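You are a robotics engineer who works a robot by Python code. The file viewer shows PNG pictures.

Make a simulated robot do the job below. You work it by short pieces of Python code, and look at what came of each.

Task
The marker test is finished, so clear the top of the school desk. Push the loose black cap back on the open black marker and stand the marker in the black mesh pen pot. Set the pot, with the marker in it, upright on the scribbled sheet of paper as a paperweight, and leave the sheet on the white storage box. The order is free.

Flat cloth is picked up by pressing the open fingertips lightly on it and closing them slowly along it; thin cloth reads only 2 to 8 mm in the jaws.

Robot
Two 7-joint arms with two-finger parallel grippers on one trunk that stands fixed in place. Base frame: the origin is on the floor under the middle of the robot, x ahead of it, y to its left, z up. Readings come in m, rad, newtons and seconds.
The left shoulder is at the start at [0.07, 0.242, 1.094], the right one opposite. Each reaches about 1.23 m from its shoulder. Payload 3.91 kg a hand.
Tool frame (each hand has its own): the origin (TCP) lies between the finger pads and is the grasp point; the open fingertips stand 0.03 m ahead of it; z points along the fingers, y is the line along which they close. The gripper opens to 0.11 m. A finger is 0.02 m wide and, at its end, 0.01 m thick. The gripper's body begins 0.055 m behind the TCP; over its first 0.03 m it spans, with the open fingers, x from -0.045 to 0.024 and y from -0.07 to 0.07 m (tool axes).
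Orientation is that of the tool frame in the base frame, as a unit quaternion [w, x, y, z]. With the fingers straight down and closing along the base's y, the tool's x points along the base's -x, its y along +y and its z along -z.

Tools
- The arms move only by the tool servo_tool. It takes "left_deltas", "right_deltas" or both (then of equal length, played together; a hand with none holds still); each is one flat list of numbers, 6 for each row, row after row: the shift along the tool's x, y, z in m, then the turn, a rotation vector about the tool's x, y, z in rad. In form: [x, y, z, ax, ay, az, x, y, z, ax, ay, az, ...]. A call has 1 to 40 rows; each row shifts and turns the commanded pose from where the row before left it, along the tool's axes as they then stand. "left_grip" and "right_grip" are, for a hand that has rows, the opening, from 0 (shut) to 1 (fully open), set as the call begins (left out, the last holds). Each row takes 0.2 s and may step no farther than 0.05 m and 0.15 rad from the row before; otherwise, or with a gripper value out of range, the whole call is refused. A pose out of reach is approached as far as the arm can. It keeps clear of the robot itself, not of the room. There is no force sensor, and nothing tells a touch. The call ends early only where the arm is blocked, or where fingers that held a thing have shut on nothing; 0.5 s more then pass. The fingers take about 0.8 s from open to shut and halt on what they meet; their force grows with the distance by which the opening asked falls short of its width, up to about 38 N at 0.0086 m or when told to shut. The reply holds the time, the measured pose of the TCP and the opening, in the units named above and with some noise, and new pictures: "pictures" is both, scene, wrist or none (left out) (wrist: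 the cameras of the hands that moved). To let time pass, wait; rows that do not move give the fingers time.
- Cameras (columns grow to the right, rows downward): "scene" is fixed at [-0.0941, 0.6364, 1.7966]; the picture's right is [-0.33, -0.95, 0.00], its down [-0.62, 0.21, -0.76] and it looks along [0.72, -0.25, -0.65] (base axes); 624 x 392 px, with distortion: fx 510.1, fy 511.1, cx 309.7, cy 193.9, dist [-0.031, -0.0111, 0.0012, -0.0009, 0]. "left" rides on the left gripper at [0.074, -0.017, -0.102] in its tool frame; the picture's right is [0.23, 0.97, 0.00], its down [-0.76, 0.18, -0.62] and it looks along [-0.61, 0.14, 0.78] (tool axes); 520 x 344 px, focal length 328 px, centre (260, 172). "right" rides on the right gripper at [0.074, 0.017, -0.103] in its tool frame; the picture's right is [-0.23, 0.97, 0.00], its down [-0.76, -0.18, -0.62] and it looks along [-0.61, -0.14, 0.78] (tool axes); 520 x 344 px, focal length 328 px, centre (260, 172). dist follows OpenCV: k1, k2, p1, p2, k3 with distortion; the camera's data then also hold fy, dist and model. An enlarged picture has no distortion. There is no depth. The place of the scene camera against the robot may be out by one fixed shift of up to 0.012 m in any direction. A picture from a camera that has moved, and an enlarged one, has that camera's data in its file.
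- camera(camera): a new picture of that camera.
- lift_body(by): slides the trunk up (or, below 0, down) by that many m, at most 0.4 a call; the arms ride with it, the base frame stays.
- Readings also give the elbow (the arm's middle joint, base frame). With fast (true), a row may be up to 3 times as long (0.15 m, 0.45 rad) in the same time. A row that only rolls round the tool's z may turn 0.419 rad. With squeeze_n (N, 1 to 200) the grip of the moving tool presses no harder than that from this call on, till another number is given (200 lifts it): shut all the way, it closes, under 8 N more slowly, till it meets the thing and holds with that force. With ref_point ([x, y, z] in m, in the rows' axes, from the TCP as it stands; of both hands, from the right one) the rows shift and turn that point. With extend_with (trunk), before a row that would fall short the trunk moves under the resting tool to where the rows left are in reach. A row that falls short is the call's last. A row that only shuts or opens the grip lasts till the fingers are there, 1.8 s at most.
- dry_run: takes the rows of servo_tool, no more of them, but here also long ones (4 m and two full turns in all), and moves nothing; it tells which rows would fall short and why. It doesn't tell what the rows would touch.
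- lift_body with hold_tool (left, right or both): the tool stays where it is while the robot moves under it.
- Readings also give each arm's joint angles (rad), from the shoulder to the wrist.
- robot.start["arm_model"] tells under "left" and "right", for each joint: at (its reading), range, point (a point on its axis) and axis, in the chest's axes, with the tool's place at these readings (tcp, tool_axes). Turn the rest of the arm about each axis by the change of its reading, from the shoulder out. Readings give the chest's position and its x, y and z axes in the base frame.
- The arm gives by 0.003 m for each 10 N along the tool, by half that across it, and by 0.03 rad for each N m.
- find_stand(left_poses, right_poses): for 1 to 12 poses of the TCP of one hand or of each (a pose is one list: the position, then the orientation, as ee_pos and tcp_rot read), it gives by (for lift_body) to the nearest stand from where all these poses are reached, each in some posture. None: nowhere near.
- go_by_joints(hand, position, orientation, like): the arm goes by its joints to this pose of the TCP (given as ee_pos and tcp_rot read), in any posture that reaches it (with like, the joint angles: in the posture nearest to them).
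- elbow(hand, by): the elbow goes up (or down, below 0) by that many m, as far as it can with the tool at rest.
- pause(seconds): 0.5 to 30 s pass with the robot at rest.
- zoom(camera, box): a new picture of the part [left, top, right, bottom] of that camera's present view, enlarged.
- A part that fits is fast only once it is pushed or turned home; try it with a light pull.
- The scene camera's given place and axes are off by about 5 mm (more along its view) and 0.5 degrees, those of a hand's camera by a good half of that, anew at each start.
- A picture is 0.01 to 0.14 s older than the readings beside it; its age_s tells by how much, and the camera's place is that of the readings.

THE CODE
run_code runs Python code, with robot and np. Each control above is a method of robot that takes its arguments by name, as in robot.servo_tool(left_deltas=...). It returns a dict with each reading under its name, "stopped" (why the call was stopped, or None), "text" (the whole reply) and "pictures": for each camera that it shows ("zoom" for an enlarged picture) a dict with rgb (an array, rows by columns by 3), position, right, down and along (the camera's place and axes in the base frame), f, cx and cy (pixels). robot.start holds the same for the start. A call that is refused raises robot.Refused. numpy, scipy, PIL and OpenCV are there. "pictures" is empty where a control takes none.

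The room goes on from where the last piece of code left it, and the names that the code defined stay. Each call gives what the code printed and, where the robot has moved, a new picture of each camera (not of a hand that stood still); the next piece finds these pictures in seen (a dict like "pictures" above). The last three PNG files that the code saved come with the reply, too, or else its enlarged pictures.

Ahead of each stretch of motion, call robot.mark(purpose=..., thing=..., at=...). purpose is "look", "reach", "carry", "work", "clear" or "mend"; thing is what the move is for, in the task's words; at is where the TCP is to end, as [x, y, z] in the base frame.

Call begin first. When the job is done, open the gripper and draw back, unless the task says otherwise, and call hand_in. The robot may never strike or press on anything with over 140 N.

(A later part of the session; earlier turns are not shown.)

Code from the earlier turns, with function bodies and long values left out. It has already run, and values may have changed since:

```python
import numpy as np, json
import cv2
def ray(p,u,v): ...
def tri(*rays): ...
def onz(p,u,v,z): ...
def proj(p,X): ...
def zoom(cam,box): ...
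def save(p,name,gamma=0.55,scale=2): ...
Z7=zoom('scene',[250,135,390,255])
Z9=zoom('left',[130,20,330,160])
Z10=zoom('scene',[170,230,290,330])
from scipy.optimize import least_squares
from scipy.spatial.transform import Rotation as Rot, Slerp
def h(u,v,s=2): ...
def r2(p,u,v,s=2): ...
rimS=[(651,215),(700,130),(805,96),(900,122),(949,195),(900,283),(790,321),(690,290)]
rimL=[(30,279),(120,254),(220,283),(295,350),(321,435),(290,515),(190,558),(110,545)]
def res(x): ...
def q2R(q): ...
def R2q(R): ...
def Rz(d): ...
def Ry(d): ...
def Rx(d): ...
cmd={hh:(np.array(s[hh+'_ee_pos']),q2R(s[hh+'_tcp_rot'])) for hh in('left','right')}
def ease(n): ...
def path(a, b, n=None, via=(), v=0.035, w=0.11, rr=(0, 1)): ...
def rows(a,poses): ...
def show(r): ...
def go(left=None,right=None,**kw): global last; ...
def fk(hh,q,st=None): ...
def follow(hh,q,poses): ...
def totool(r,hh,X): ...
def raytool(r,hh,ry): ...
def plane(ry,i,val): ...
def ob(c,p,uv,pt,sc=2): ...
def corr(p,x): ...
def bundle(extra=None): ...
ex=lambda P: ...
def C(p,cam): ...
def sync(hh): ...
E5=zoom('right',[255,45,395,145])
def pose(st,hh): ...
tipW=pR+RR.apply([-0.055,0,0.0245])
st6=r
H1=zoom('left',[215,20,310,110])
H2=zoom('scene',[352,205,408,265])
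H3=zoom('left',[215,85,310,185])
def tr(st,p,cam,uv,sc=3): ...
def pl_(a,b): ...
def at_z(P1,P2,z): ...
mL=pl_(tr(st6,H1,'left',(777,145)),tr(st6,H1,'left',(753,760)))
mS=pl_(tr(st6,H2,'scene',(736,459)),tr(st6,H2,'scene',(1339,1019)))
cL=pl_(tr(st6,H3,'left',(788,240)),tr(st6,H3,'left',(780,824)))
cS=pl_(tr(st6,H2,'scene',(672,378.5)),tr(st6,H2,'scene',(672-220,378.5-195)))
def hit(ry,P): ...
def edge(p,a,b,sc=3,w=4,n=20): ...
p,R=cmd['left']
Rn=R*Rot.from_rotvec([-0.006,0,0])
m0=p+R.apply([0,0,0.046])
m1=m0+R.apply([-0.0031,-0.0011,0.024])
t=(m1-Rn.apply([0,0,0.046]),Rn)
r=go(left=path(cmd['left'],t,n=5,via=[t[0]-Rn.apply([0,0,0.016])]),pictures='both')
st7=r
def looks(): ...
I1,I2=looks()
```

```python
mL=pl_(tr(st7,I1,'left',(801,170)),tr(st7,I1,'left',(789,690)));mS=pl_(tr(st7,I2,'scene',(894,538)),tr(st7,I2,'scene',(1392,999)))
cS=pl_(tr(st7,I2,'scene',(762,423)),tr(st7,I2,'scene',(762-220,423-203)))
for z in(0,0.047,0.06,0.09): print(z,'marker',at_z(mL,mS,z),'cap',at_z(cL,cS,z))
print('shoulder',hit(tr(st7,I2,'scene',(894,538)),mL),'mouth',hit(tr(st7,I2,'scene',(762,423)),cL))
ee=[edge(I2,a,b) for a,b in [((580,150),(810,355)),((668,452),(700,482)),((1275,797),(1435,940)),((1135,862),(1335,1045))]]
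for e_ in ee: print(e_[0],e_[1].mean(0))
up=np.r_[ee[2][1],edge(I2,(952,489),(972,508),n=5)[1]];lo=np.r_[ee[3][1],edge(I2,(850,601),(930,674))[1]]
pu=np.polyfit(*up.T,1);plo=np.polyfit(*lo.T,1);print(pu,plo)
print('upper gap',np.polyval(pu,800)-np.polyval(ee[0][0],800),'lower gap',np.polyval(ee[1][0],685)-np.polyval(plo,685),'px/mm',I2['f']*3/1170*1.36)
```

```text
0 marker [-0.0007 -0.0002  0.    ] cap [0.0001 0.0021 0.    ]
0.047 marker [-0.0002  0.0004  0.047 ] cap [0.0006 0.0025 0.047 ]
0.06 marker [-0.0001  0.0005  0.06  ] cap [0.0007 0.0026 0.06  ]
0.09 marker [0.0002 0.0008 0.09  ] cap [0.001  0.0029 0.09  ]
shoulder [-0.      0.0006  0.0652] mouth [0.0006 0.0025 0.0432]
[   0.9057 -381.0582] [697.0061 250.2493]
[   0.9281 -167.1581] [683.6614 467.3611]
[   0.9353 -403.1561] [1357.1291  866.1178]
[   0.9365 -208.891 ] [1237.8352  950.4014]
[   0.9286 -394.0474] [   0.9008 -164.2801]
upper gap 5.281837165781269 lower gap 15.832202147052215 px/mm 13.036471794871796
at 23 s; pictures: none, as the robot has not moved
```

```python
for p_ in (H1,H3,I1): print(p_['position'],p_['right'],p_['along'],p_['f'],p_['cx'],p_['cy'])
def conv(a,b,uv,sc=3):
    x,y=h(*uv,sc);x=(x-a['cx'])/a['f']*b['f']+b['cx'];y=(y-a['cy'])/a['f']*b['f']+b['cy'];return ((x+.5)*sc-.5,(y+.5)*sc-.5)
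print(conv(H3,I1,(788,240)),conv(H3,I1,(780,824)))
cL2=pl_(tr(st7,I1,'left',conv(H3,I1,(788,240))),tr(st7,I1,'left',conv(H3,I1,(780,824))))
for z in(0,0.047,0.06,0.09): print(z,'marker',at_z(mL,mS,z),'cap',at_z(cL2,cS,z))
```

```text
[0.6884 0.2818 1.14  ] [-0.9223  0.3483  0.1674] [-0.1917 -0.0362 -0.9808] 1255.0 250.4 581.0
[0.6884 0.2818 1.14  ] [-0.9223  0.3483  0.1674] [-0.1917 -0.0362 -0.9808] 1129.5 251.4 299.3
[0.6839 0.2675 1.12  ] [-0.9222  0.3487  0.1675] [-0.1921 -0.0372 -0.9806] 1075.7 251.8 498.0
(787.6376803895528, 867.4845241257193) (780.0187339530767, 1423.6676139884903)
0 marker [-0.0007 -0.0002  0.    ] cap [-0.0012  0.0003  0.    ]
0.047 marker [-0.0002  0.0004  0.047 ] cap [-0.0007  0.0006  0.047 ]
0.06 marker [-0.0001  0.0005  0.06  ] cap [-0.0006  0.0007  0.06  ]
0.09 marker [0.0002 0.0008 0.09  ] cap [-0.0003  0.0009  0.09  ]
at 23 s; pictures: none, as the robot has not moved
```

```python
p,R=cmd['left']
t=(p+R.apply([0.0004,-0.0001,0.027]),R)
r=go(left=path(cmd['left'],t,n=7),pictures='both')
st8=r
def rel(st): return totool(st,'right',st['left_ee_pos'])
print(rel(st7),rel(st8))
J1,J2=looks()
J3=zoom('right',[200,110,350,225]);save(J3,'c.png',.55)
```

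```text
t 24.3 stopped None
left [0.6491, 0.2465, 0.9797] err [0.0004 0.0012 0.0046] rot err [0.0007 0.0048 0.0009] grip 0.0171 q [1.936, 1.07, -1.97, 1.944, 2.491, -1.26, 1.695] elbow [0.3468, 0.6988, 1.1832]
right [0.6163, 0.1895, 0.9462] err [ 0.0013 -0.0005 -0.0038] rot err [-0.0002  0.0128  0.0031] grip 0.0147 q [1.52, 0.417, -1.531, 2.142, -2.145, 1.026, -2.32] elbow [0.5813, -0.4287, 1.0665]
[-0.0887 -0.0012  0.0233] [-0.0705  0.0003  0.0219]
at 24 s; pictures: scene, left, a.png, b.png, c.png
```

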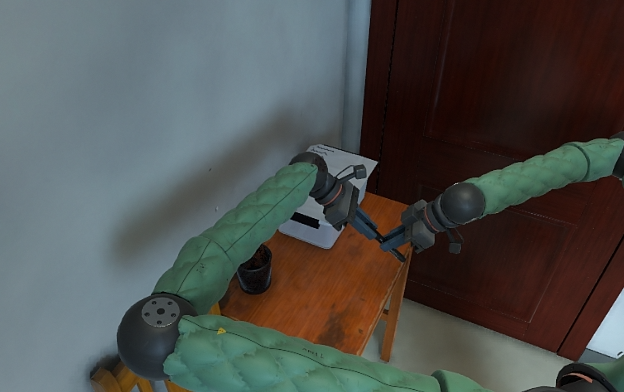

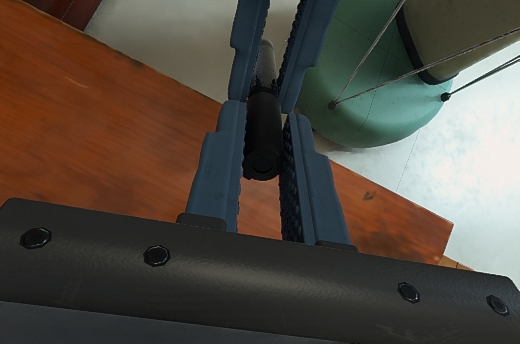

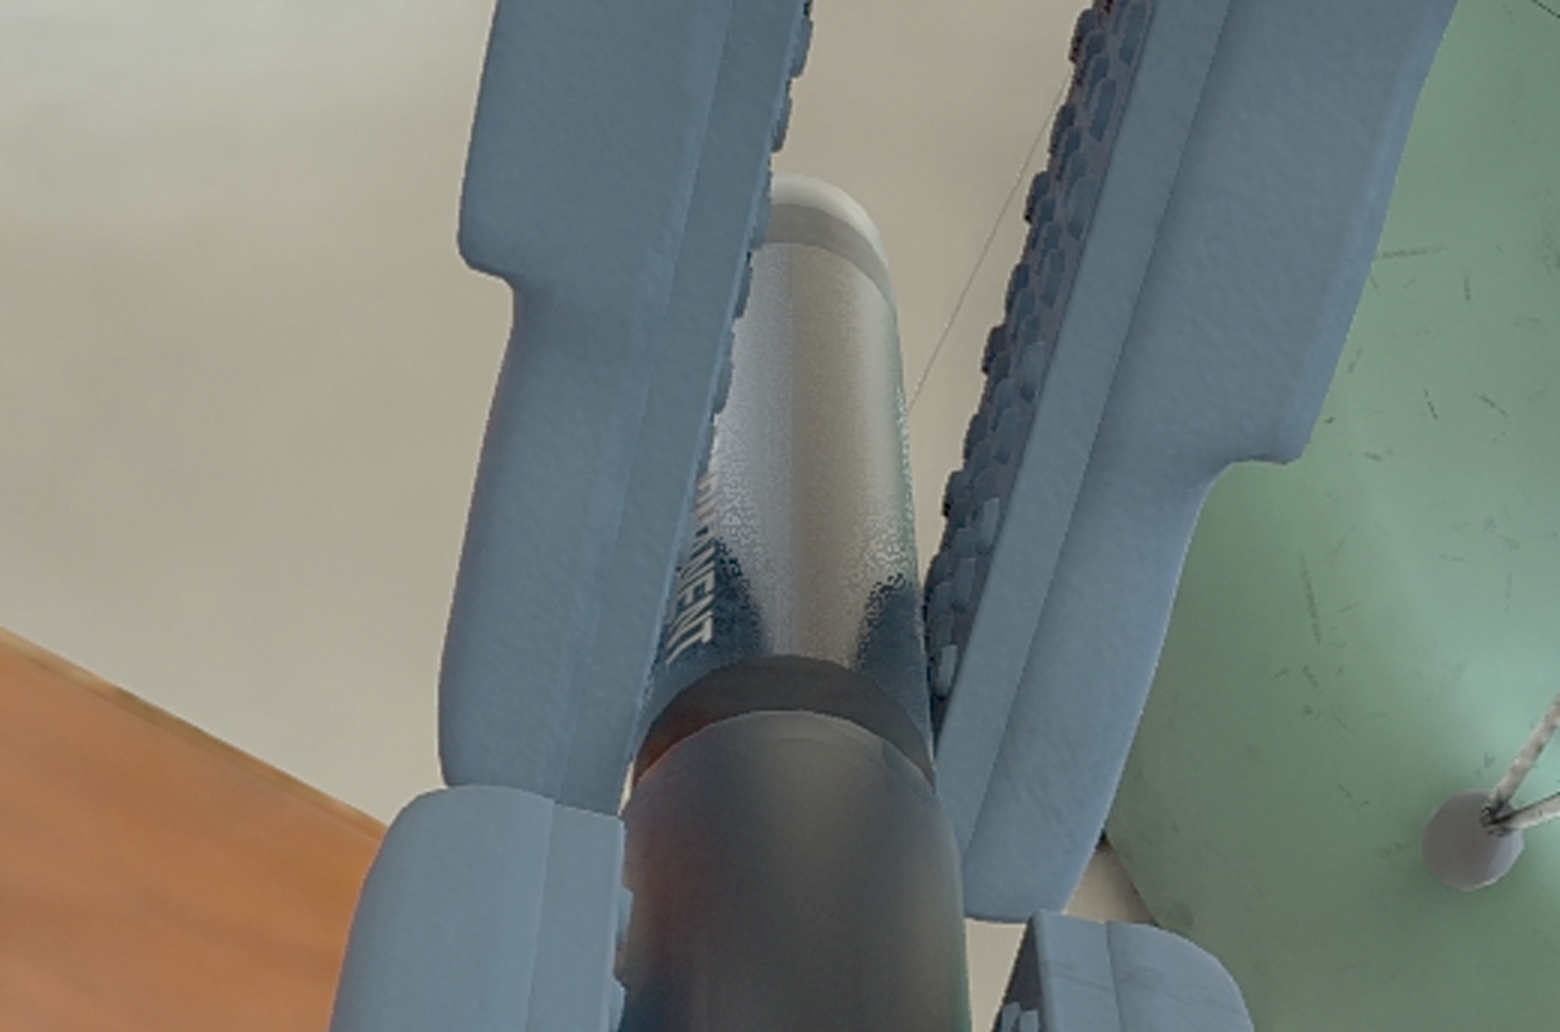

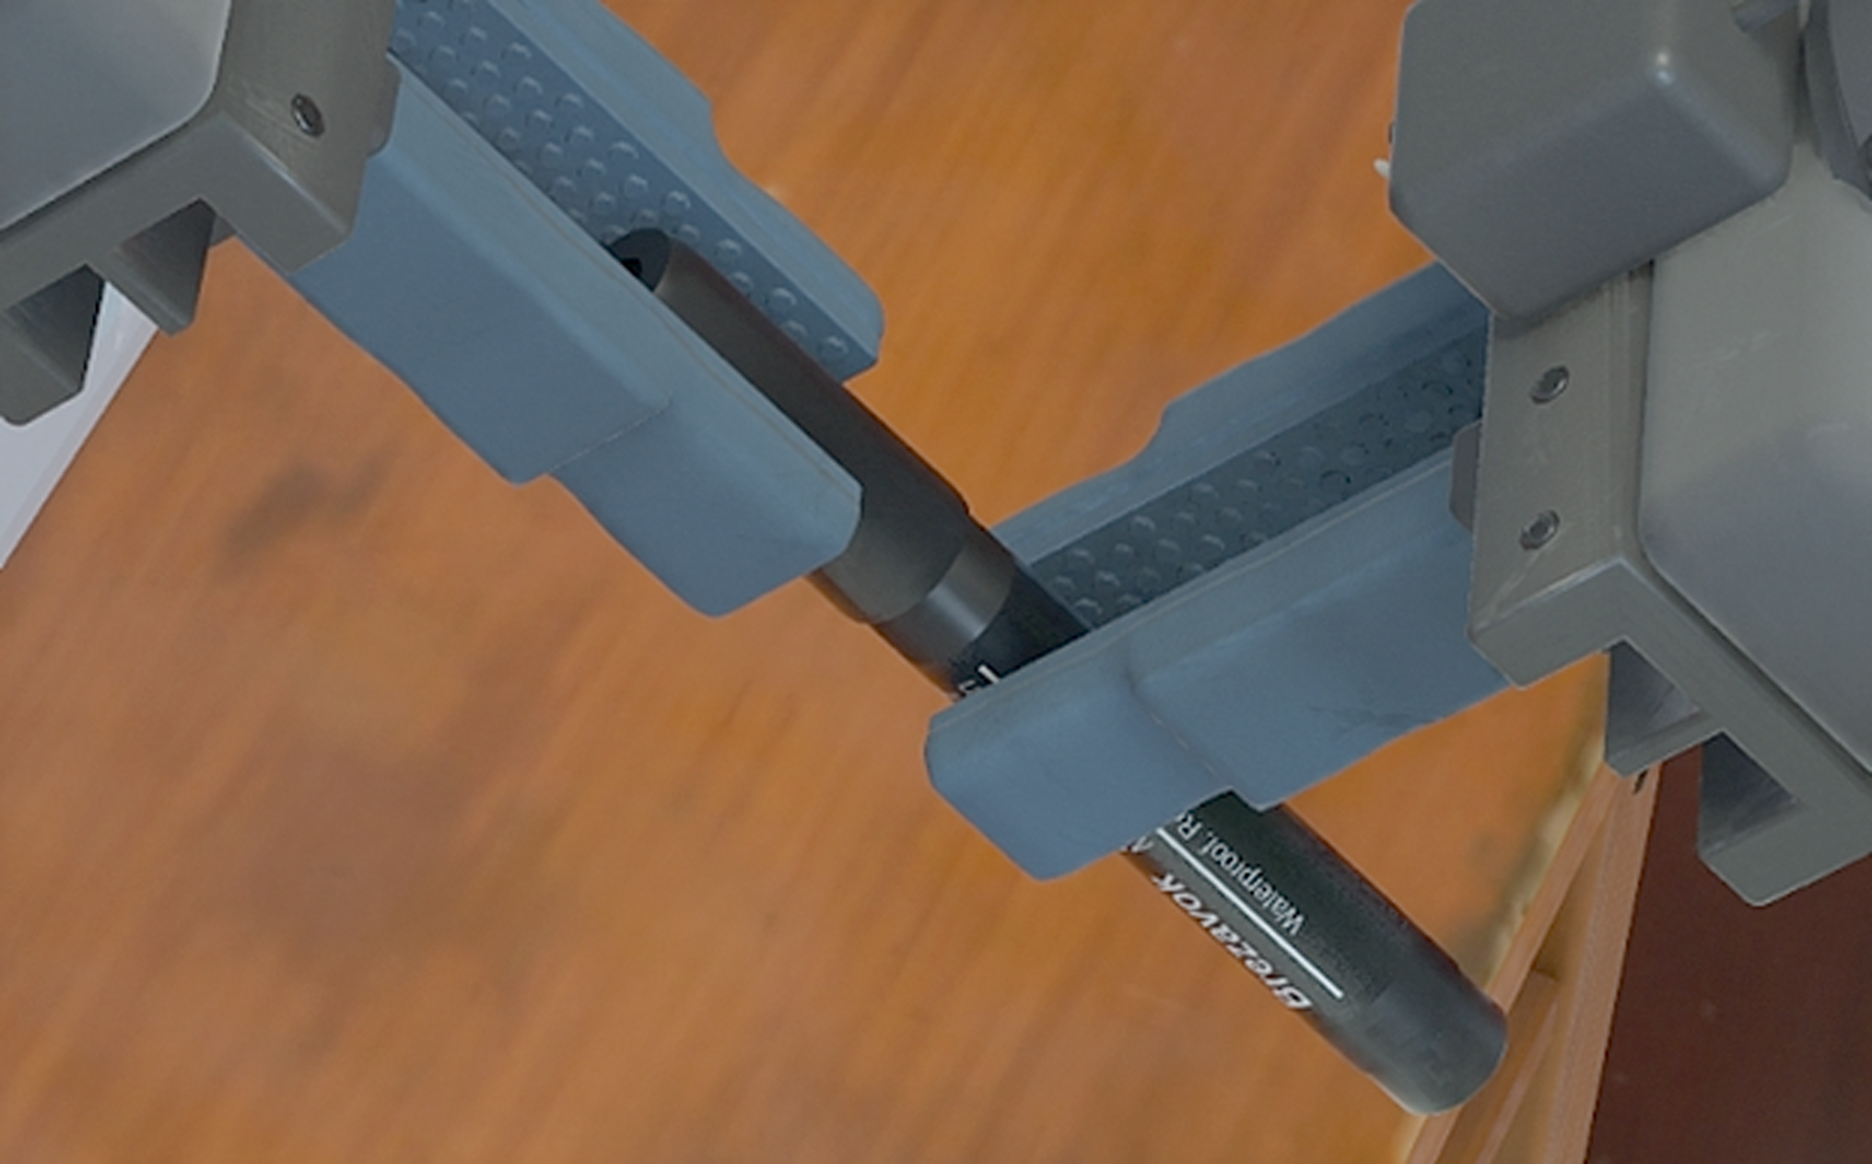

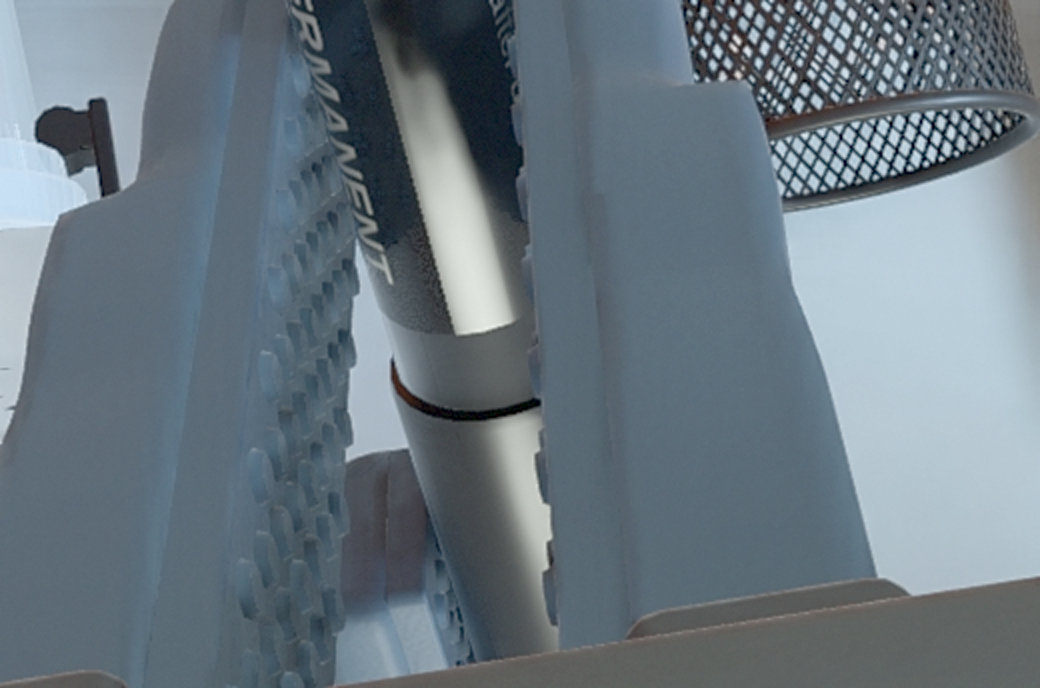

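```python
K0=zoom('right',[230,145,317,203])
p,R=cmd['left']
t=(p+R.apply([0,0,0.0035]),R)
r=go(left=path(cmd['left'],t,n=2),pictures='both')
st9=r
print(rel(st8),rel(st9))
K1=zoom('right',[230,145,317,203])
J4,J5=looks()
save(np.vstack([K0['rgb'],K1['rgb']]),'c.png',.55)
```

```text
t 25.0 stopped None
left [0.6486, 0.245, 0.9779] err [0.0011 0.0018 0.0052] rot err [0.0039 0.0037 0.0004] grip 0.0171 q [1.934, 1.07, -1.97, 1.946, 2.489, -1.258, 1.696] elbow [0.3468, 0.6988, 1.1832]
right [0.6166, 0.1897, 0.9452] err [ 0.0016 -0.0003 -0.0048] rot err [-0.0018  0.0118  0.0038] grip 0.0147 q [1.52, 0.419, -1.532, 2.143, -2.145, 1.028, -2.32] elbow [0.5802, -0.4257, 1.0683]
[-0.0705  0.0003  0.0219] [-0.0686  0.0002  0.0212]
at 25 s; pictures: scene, a.png, b.png, c.png
```

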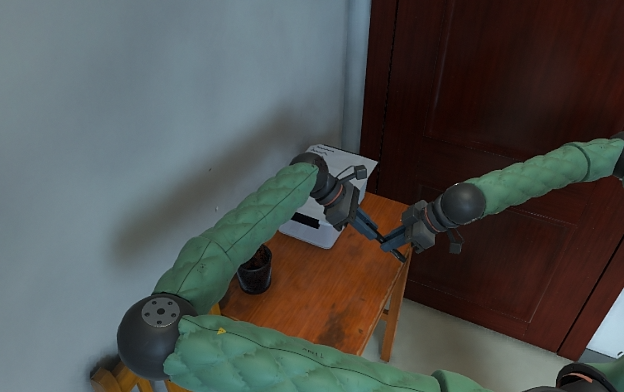

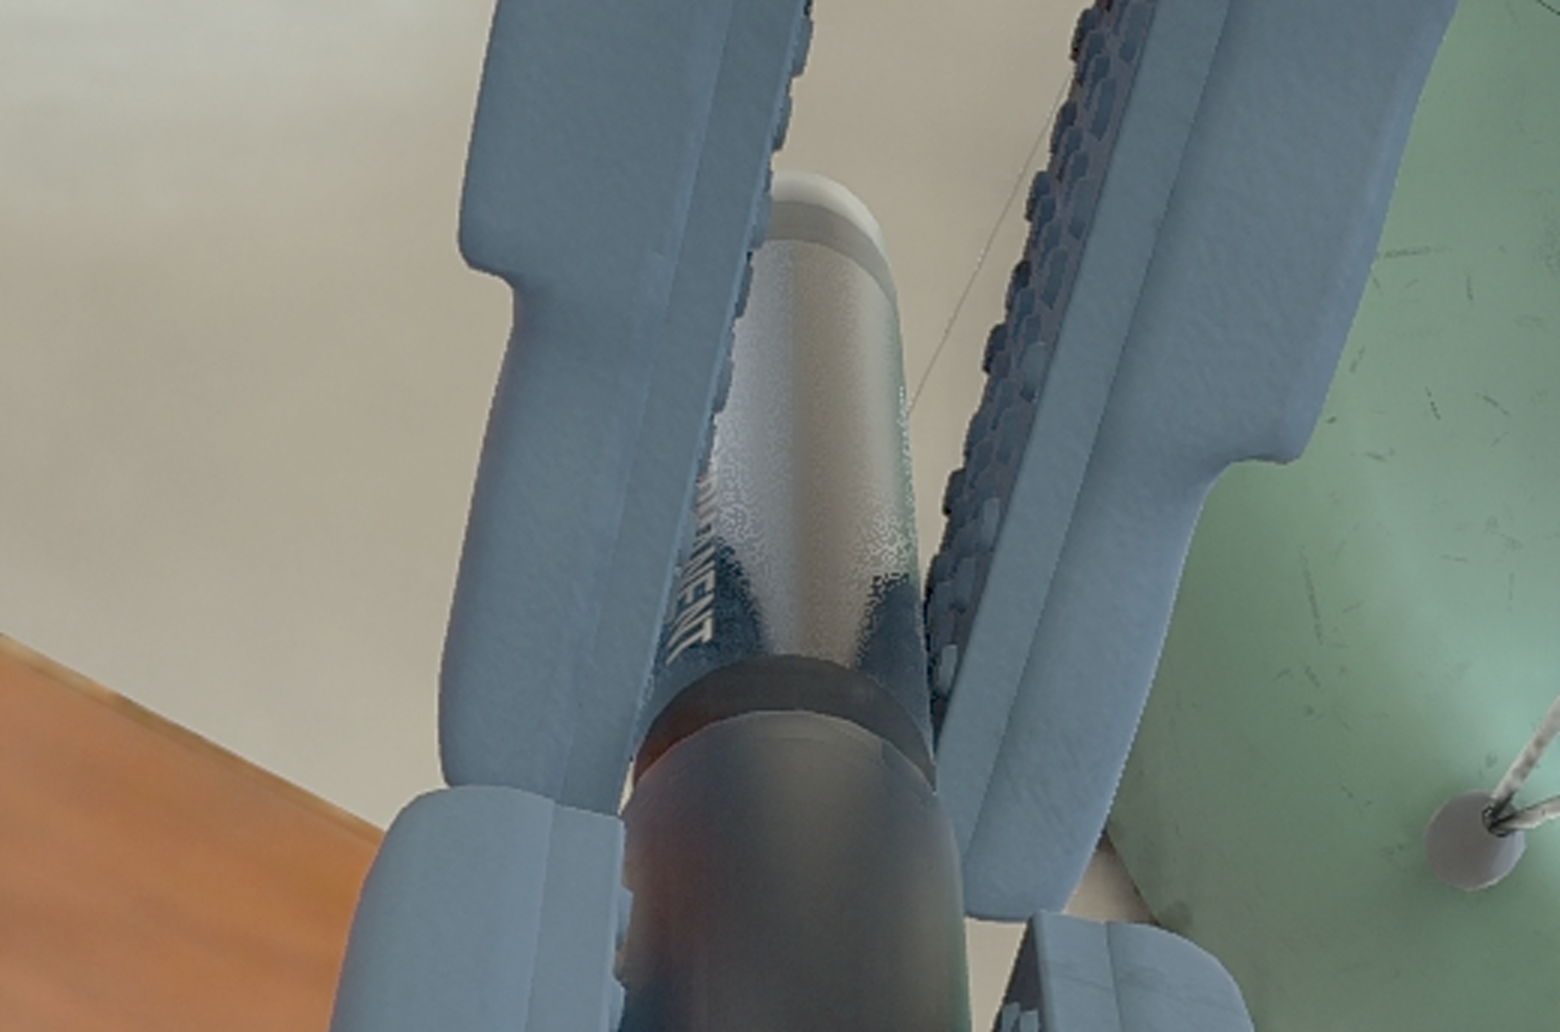

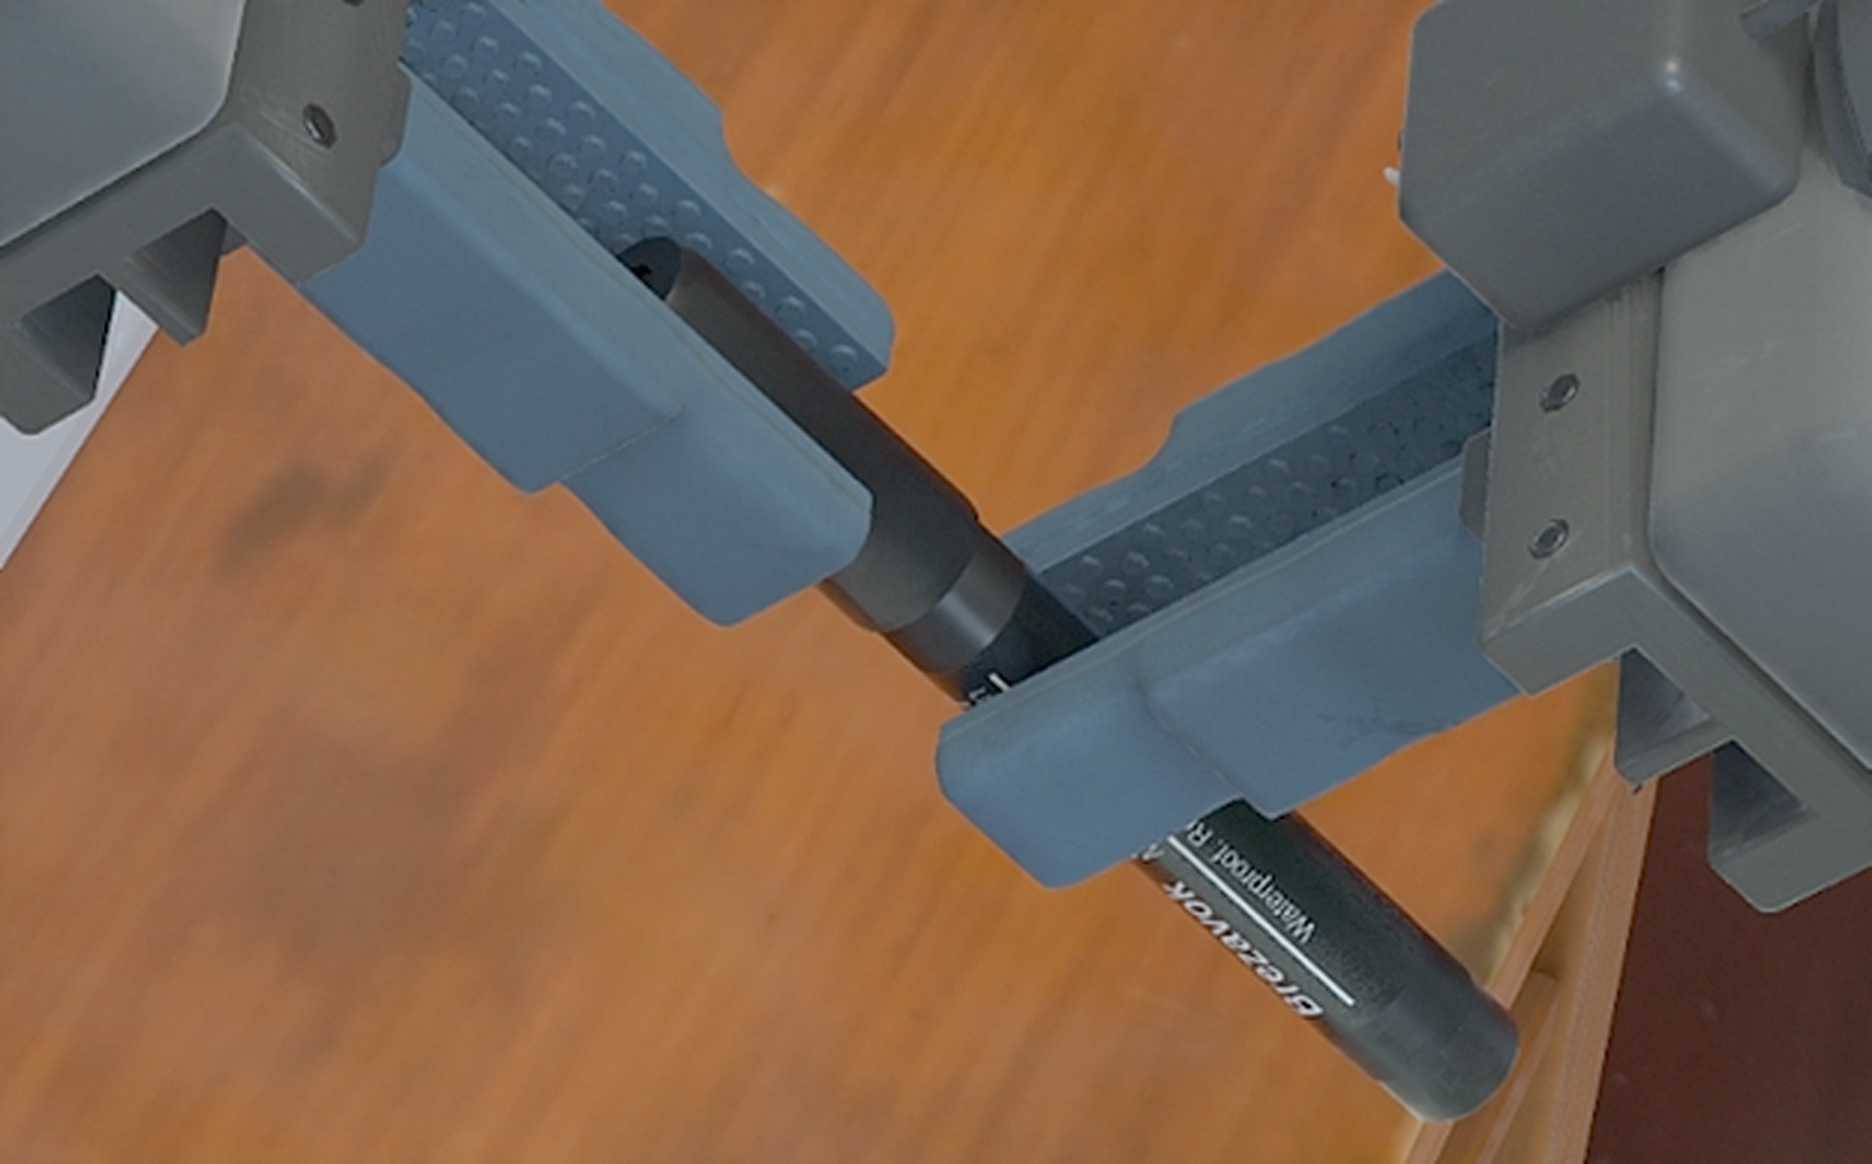

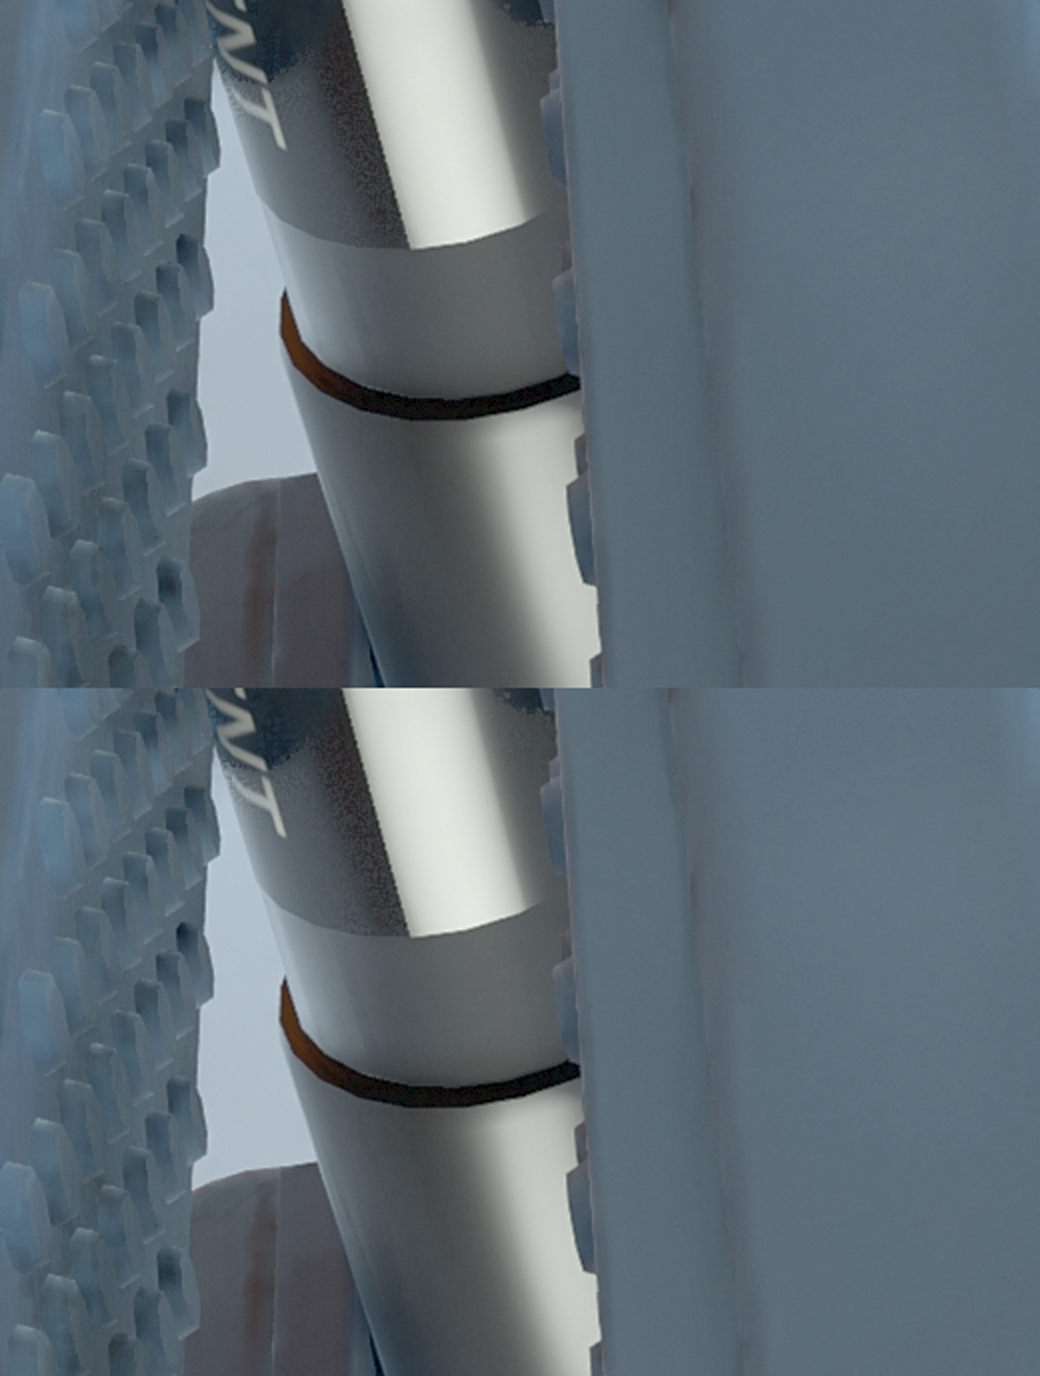

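```python
p,R=cmd['left']
t=(p+R.apply([0,0,-0.0118]),R)
robot.mark(purpose='work',thing='light pull on the black cap',at=t[0].tolist())
r=go(left=path(cmd['left'],t,n=4),pictures='both')
st10=r
print(rel(st9),rel(st10))
K2=zoom('right',[230,145,317,203])
J6,J7=looks()
save(np.vstack([K1['rgb'],K2['rgb']]),'c.png',.55)
def shift(a,b,box):
    x0,y0,x1,y1=box;A=cv2.resize(a['rgb'],None,fx=3,fy=3,interpolation=cv2.INTER_CUBIC);B=cv2.resize(b['rgb'],None,fx=3,fy=3,interpolation=cv2.INTER_CUBIC)
    m=cv2.matchTemplate(B,A[y0:y1,x0:x1],cv2.TM_CCOEFF_NORMED);_,v,_,l=cv2.minMaxLoc(m);return l[0]-x0,l[1]-y0,round(v,3)
for b in (J2,J5,J7): print('right',shift(I2,b,(1400,300,1650,700)),'left',shift(I2,b,(380,200,740,500)))
```

```text
t 26.3 stopped None
left [0.6502, 0.2481, 0.9823] err [-0.0015 -0.0023  0.0013] rot err [ 0.0023  0.0028 -0.0003] grip 0.0171 q [1.936, 1.072, -1.965, 1.943, 2.489, -1.267, 1.698] elbow [0.3488, 0.6999, 1.1832]
right [0.6171, 0.1916, 0.9493] err [ 0.0021  0.0016 -0.0007] rot err [-0.003   0.0039  0.0021] grip 0.0147 q [1.52, 0.415, -1.529, 2.14, -2.147, 1.025, -2.32] elbow [0.5797, -0.4263, 1.0679]
[-0.0686  0.0002  0.0212] [-0.0697 -0.0003  0.0227]
right (7, 15, 0.974) left (140, 129, 0.989)
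right (16, 23, 0.966) left (151, 138, 0.989)
right (-5, -3, 0.983) left (125, 109, 0.991)
at 26 s; pictures: scene, right, left, a.png, b.png, c.png
```

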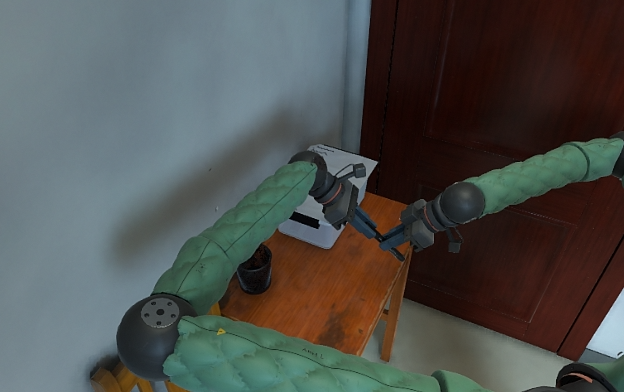

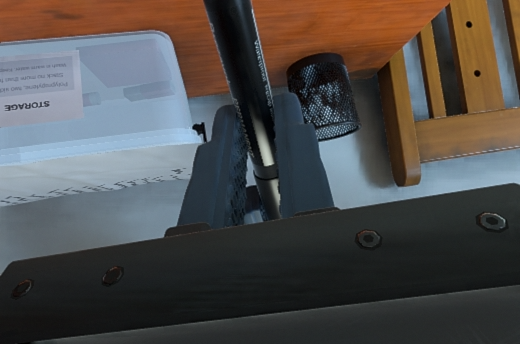

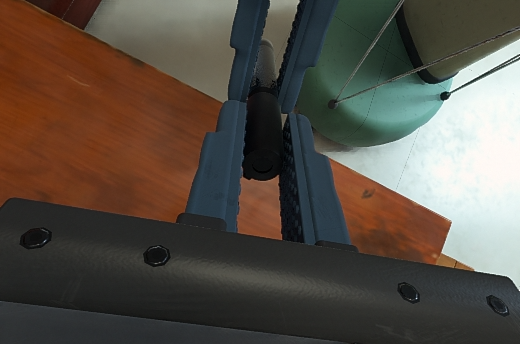

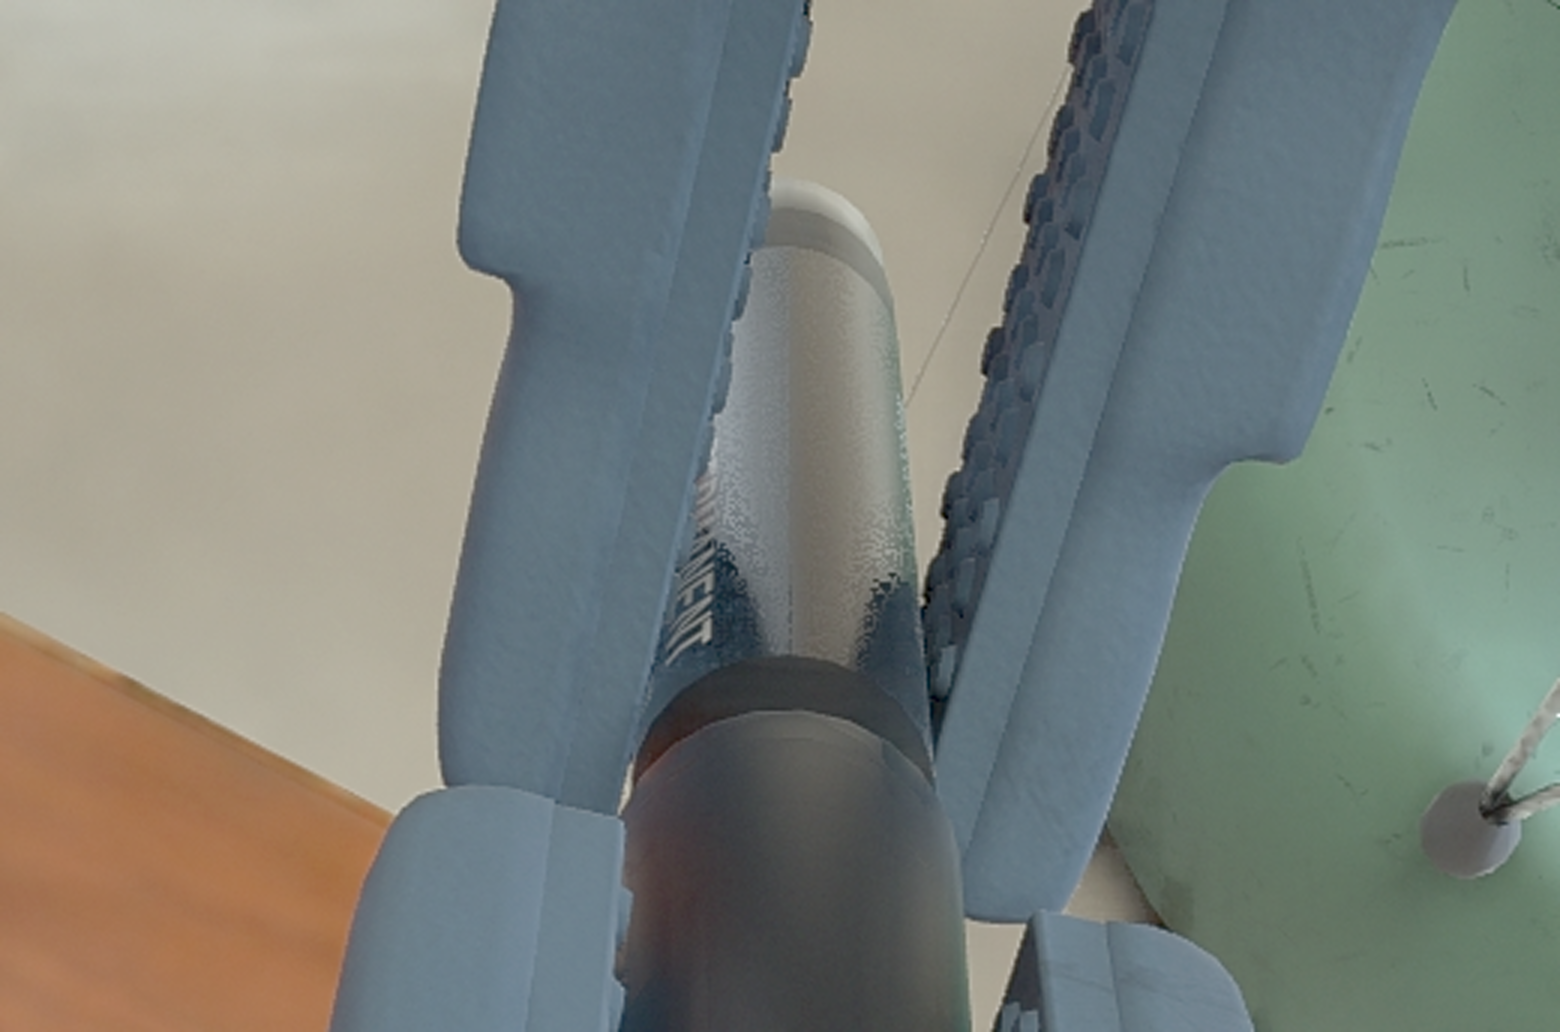

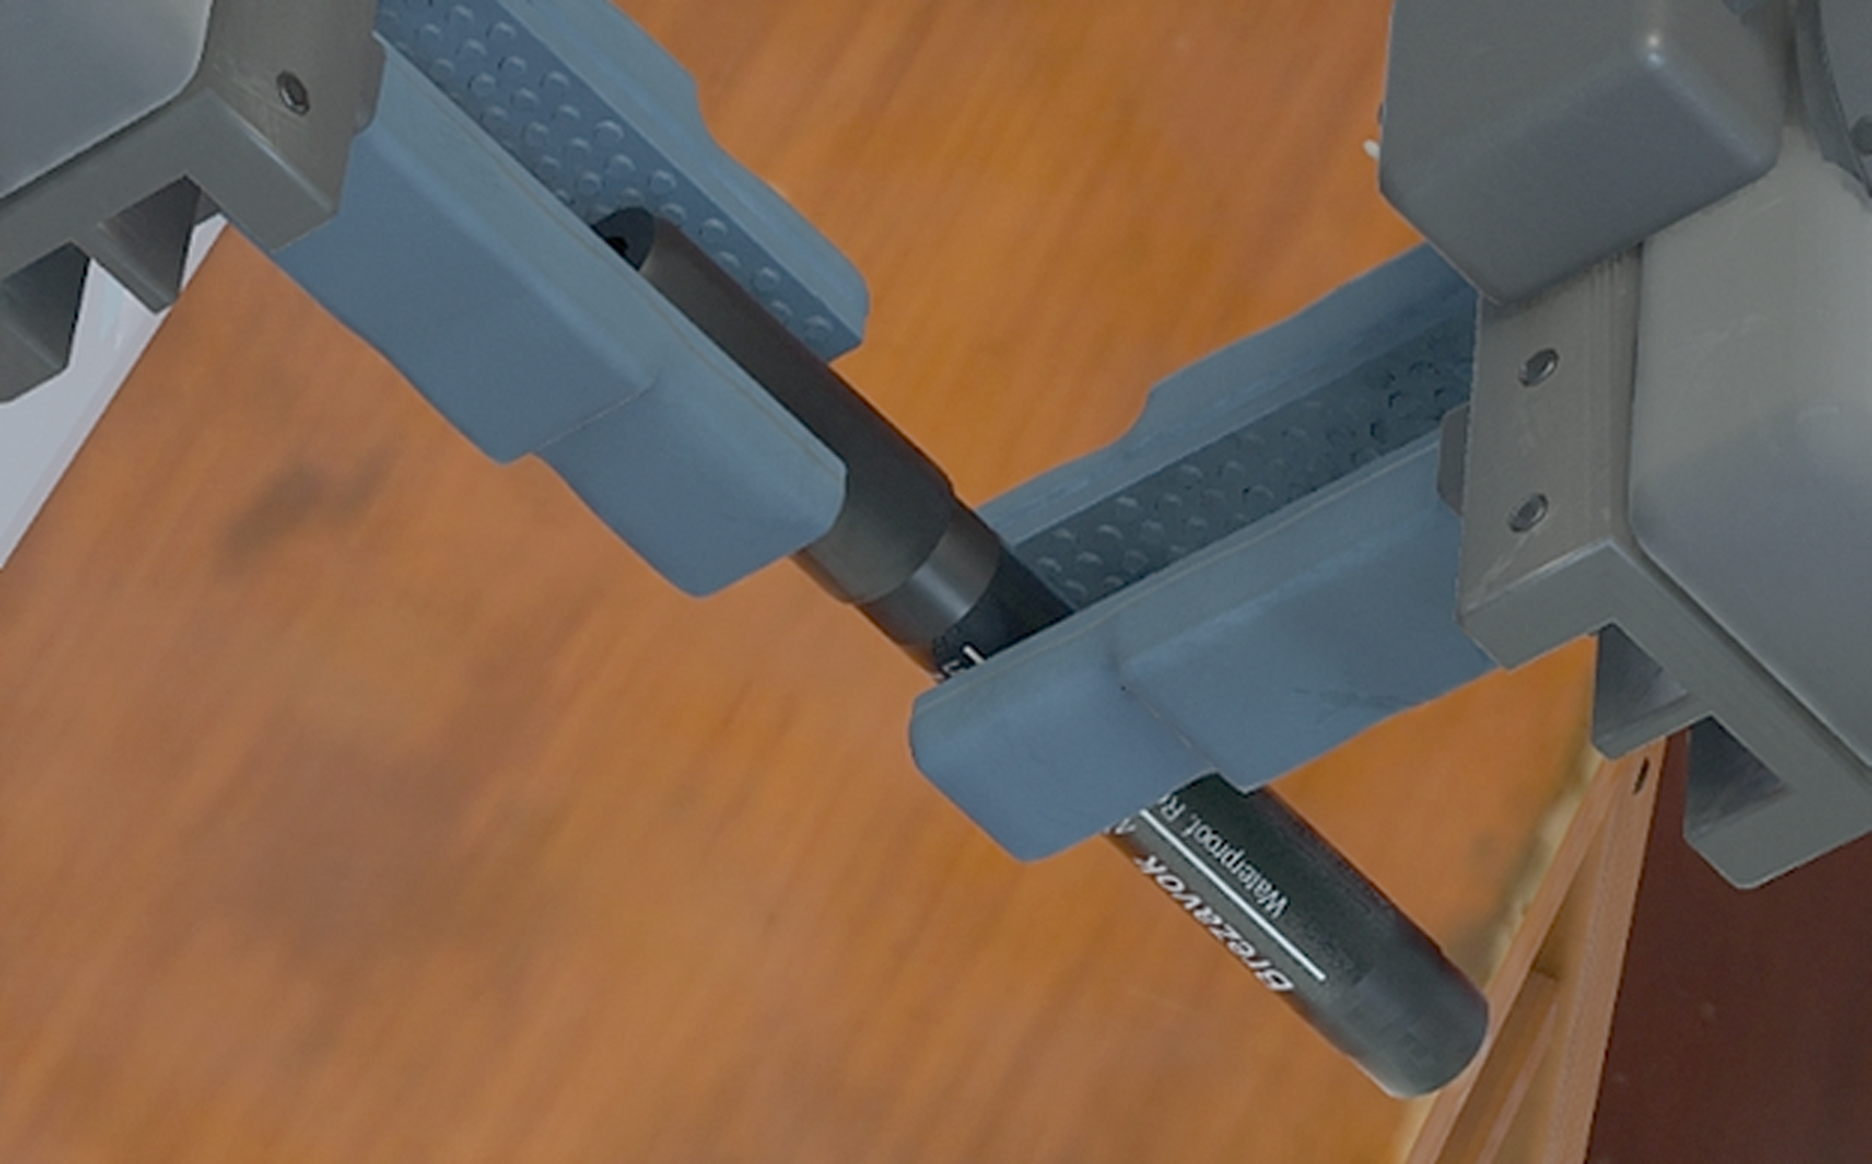

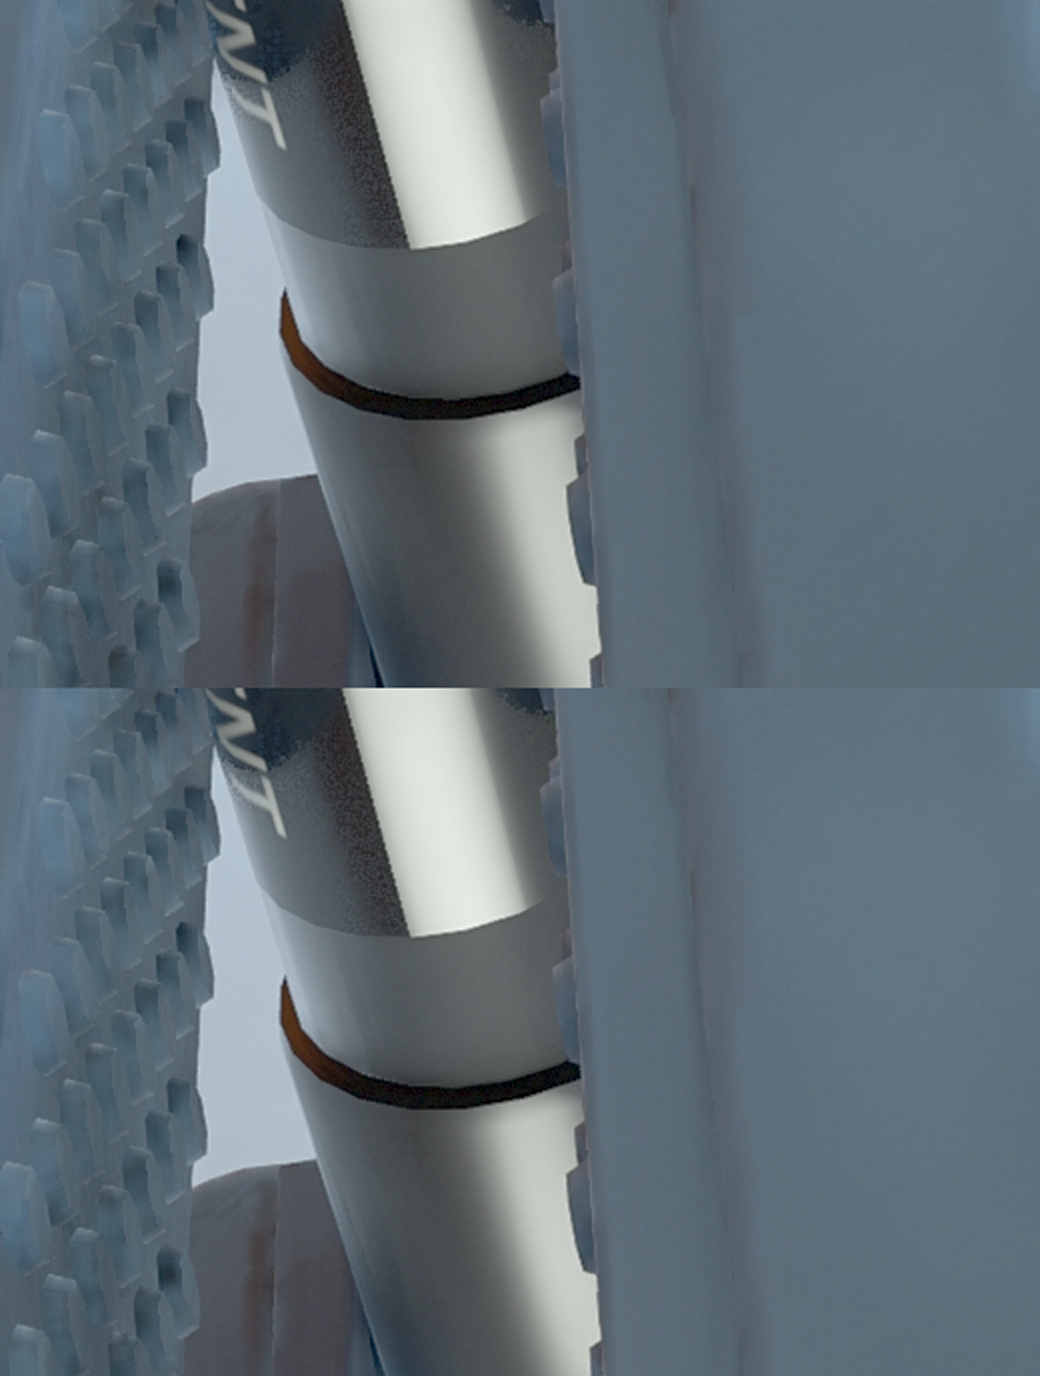

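```python
p,R=cmd['left']
t=(p+R.apply([0,0,-0.0015]),R)
r=go(left=[t],pictures='both')
st11=r
print(rel(st10),rel(st11))
K3=zoom('right',[230,145,317,203]);J8=zoom('scene',[352,212,408,265])
save(np.vstack([K2['rgb'],K3['rgb']]),'c.png',.55)
for b in (J7,J8): print('right',shift(I2,b,(1400,300,1650,700)),'left',shift(I2,b,(380,200,740,500)))
# pot from three views, corrected cameras
rimR=[(455,561),(560,535),(680,522),(750,529),(773,555),(740,597),(620,640),(480,667)]
def res(x):
    r=[]
    for p,pts in ((C(Z10,'scene'),rimS),(C(Z9,'left'),rimL),(C(E5,'right'),rimR)):
        for q in pts:
            o,dd=r2(p,*q);th=np.linspace(0,2*np.pi,1440);X=np.c_[x[0]+x[3]*np.cos(th),x[1]+x[3]*np.sin(th),np.full_like(th,x[2])]
            dist=np.linalg.norm(np.cross(X-o,dd),axis=1).min();sg=np.sign(np.linalg.norm(onz(p,*h(*q),x[2])[:2]-x[:2])-x[3])
            r.append(sg*dist-0.002)
    return r
f=least_squares(res,[.728,.5,.88,.043],diff_step=1e-4);print('rim',f.x,f.fun);rim=f.x
def circ(P):
    P=np.array(P)[:,:2];return least_squares(lambda x:np.linalg.norm(P-x[:2],axis=1)-x[2],[.73,.5,.04]).x
print('base',circ([onz(C(Z10,'scene'),*h(*q),0.779) for q in[(702,440),(740,480),(820,500),(900,472),(940,415)]]),circ([onz(C(E5,'right'),*h(*q),0.779) for q in[(251,180),(300,125),(420,70),(530,52),(610,62),(645,90)]]))
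sh=np.array([onz(C(Z7,'scene'),*h(*p),0.902) for p in[(252,415),(721,587),(999,175)]]);print(sh,'centre',(sh[0]+sh[2])/2)
print('latches',[onz(C(Z7,'scene'),*h(*p),0.902) for p in[(326,448),(618,550),(652,62),(885,132)]])
print('desk back edge',onz(C(Z10,'scene'),*h(525,497),.779),onz(C(Z10,'scene'),*h(920,3),.779))
```

```text
t 26.6 stopped None
left [0.6506, 0.2484, 0.9825] err [-0.0017 -0.0029  0.0005] rot err [ 0.0007  0.0019 -0.0009] grip 0.0171 q [1.936, 1.072, -1.963, 1.941, 2.489, -1.269, 1.698] elbow [0.3488, 0.6999, 1.1832]
right [0.6175, 0.1918, 0.9496] err [ 0.0025  0.0018 -0.0004] rot err [-0.0023  0.0035  0.0037] grip 0.0147 q [1.52, 0.415, -1.529, 2.14, -2.149, 1.023, -2.32] elbow [0.5777, -0.4264, 1.0696]
[-0.0697 -0.0003  0.0227] [-0.0697 -0.0002  0.0229]
right (-5, -3, 0.983) left (125, 109, 0.991)
right (-7, -5, 0.983) left (122, 106, 0.991)
rim [0.7317 0.5002 0.8772 0.0443] [-0.0005 -0.0001 -0.     -0.0004  0.0007 -0.0003  0.0001 -0.0004 -0.0004
 -0.0006 -0.0006  0.0003  0.0003  0.0001 -0.      0.0002  0.0002  0.0006
  0.0005  0.0005  0.0003  0.001   0.0005 -0.0001]
base [0.7339 0.4993 0.0403] [0.7337 0.5053 0.0409]
[[0.899  0.4285 0.902 ]
 [0.7434 0.2823 0.902 ]
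 [0.9496 0.0695 0.902 ]] centre [0.9243 0.249  0.902 ]
latches [array([0.8698, 0.4053, 0.902 ]), array([0.7756, 0.3131, 0.902 ]), array([1.081 , 0.1869, 0.902 ]), array([0.9956, 0.1052, 0.902 ])]
desk back edge [0.7262 0.5988 0.779 ] [0.9024 0.419  0.779 ]
at 27 s; pictures: scene, c.png
```

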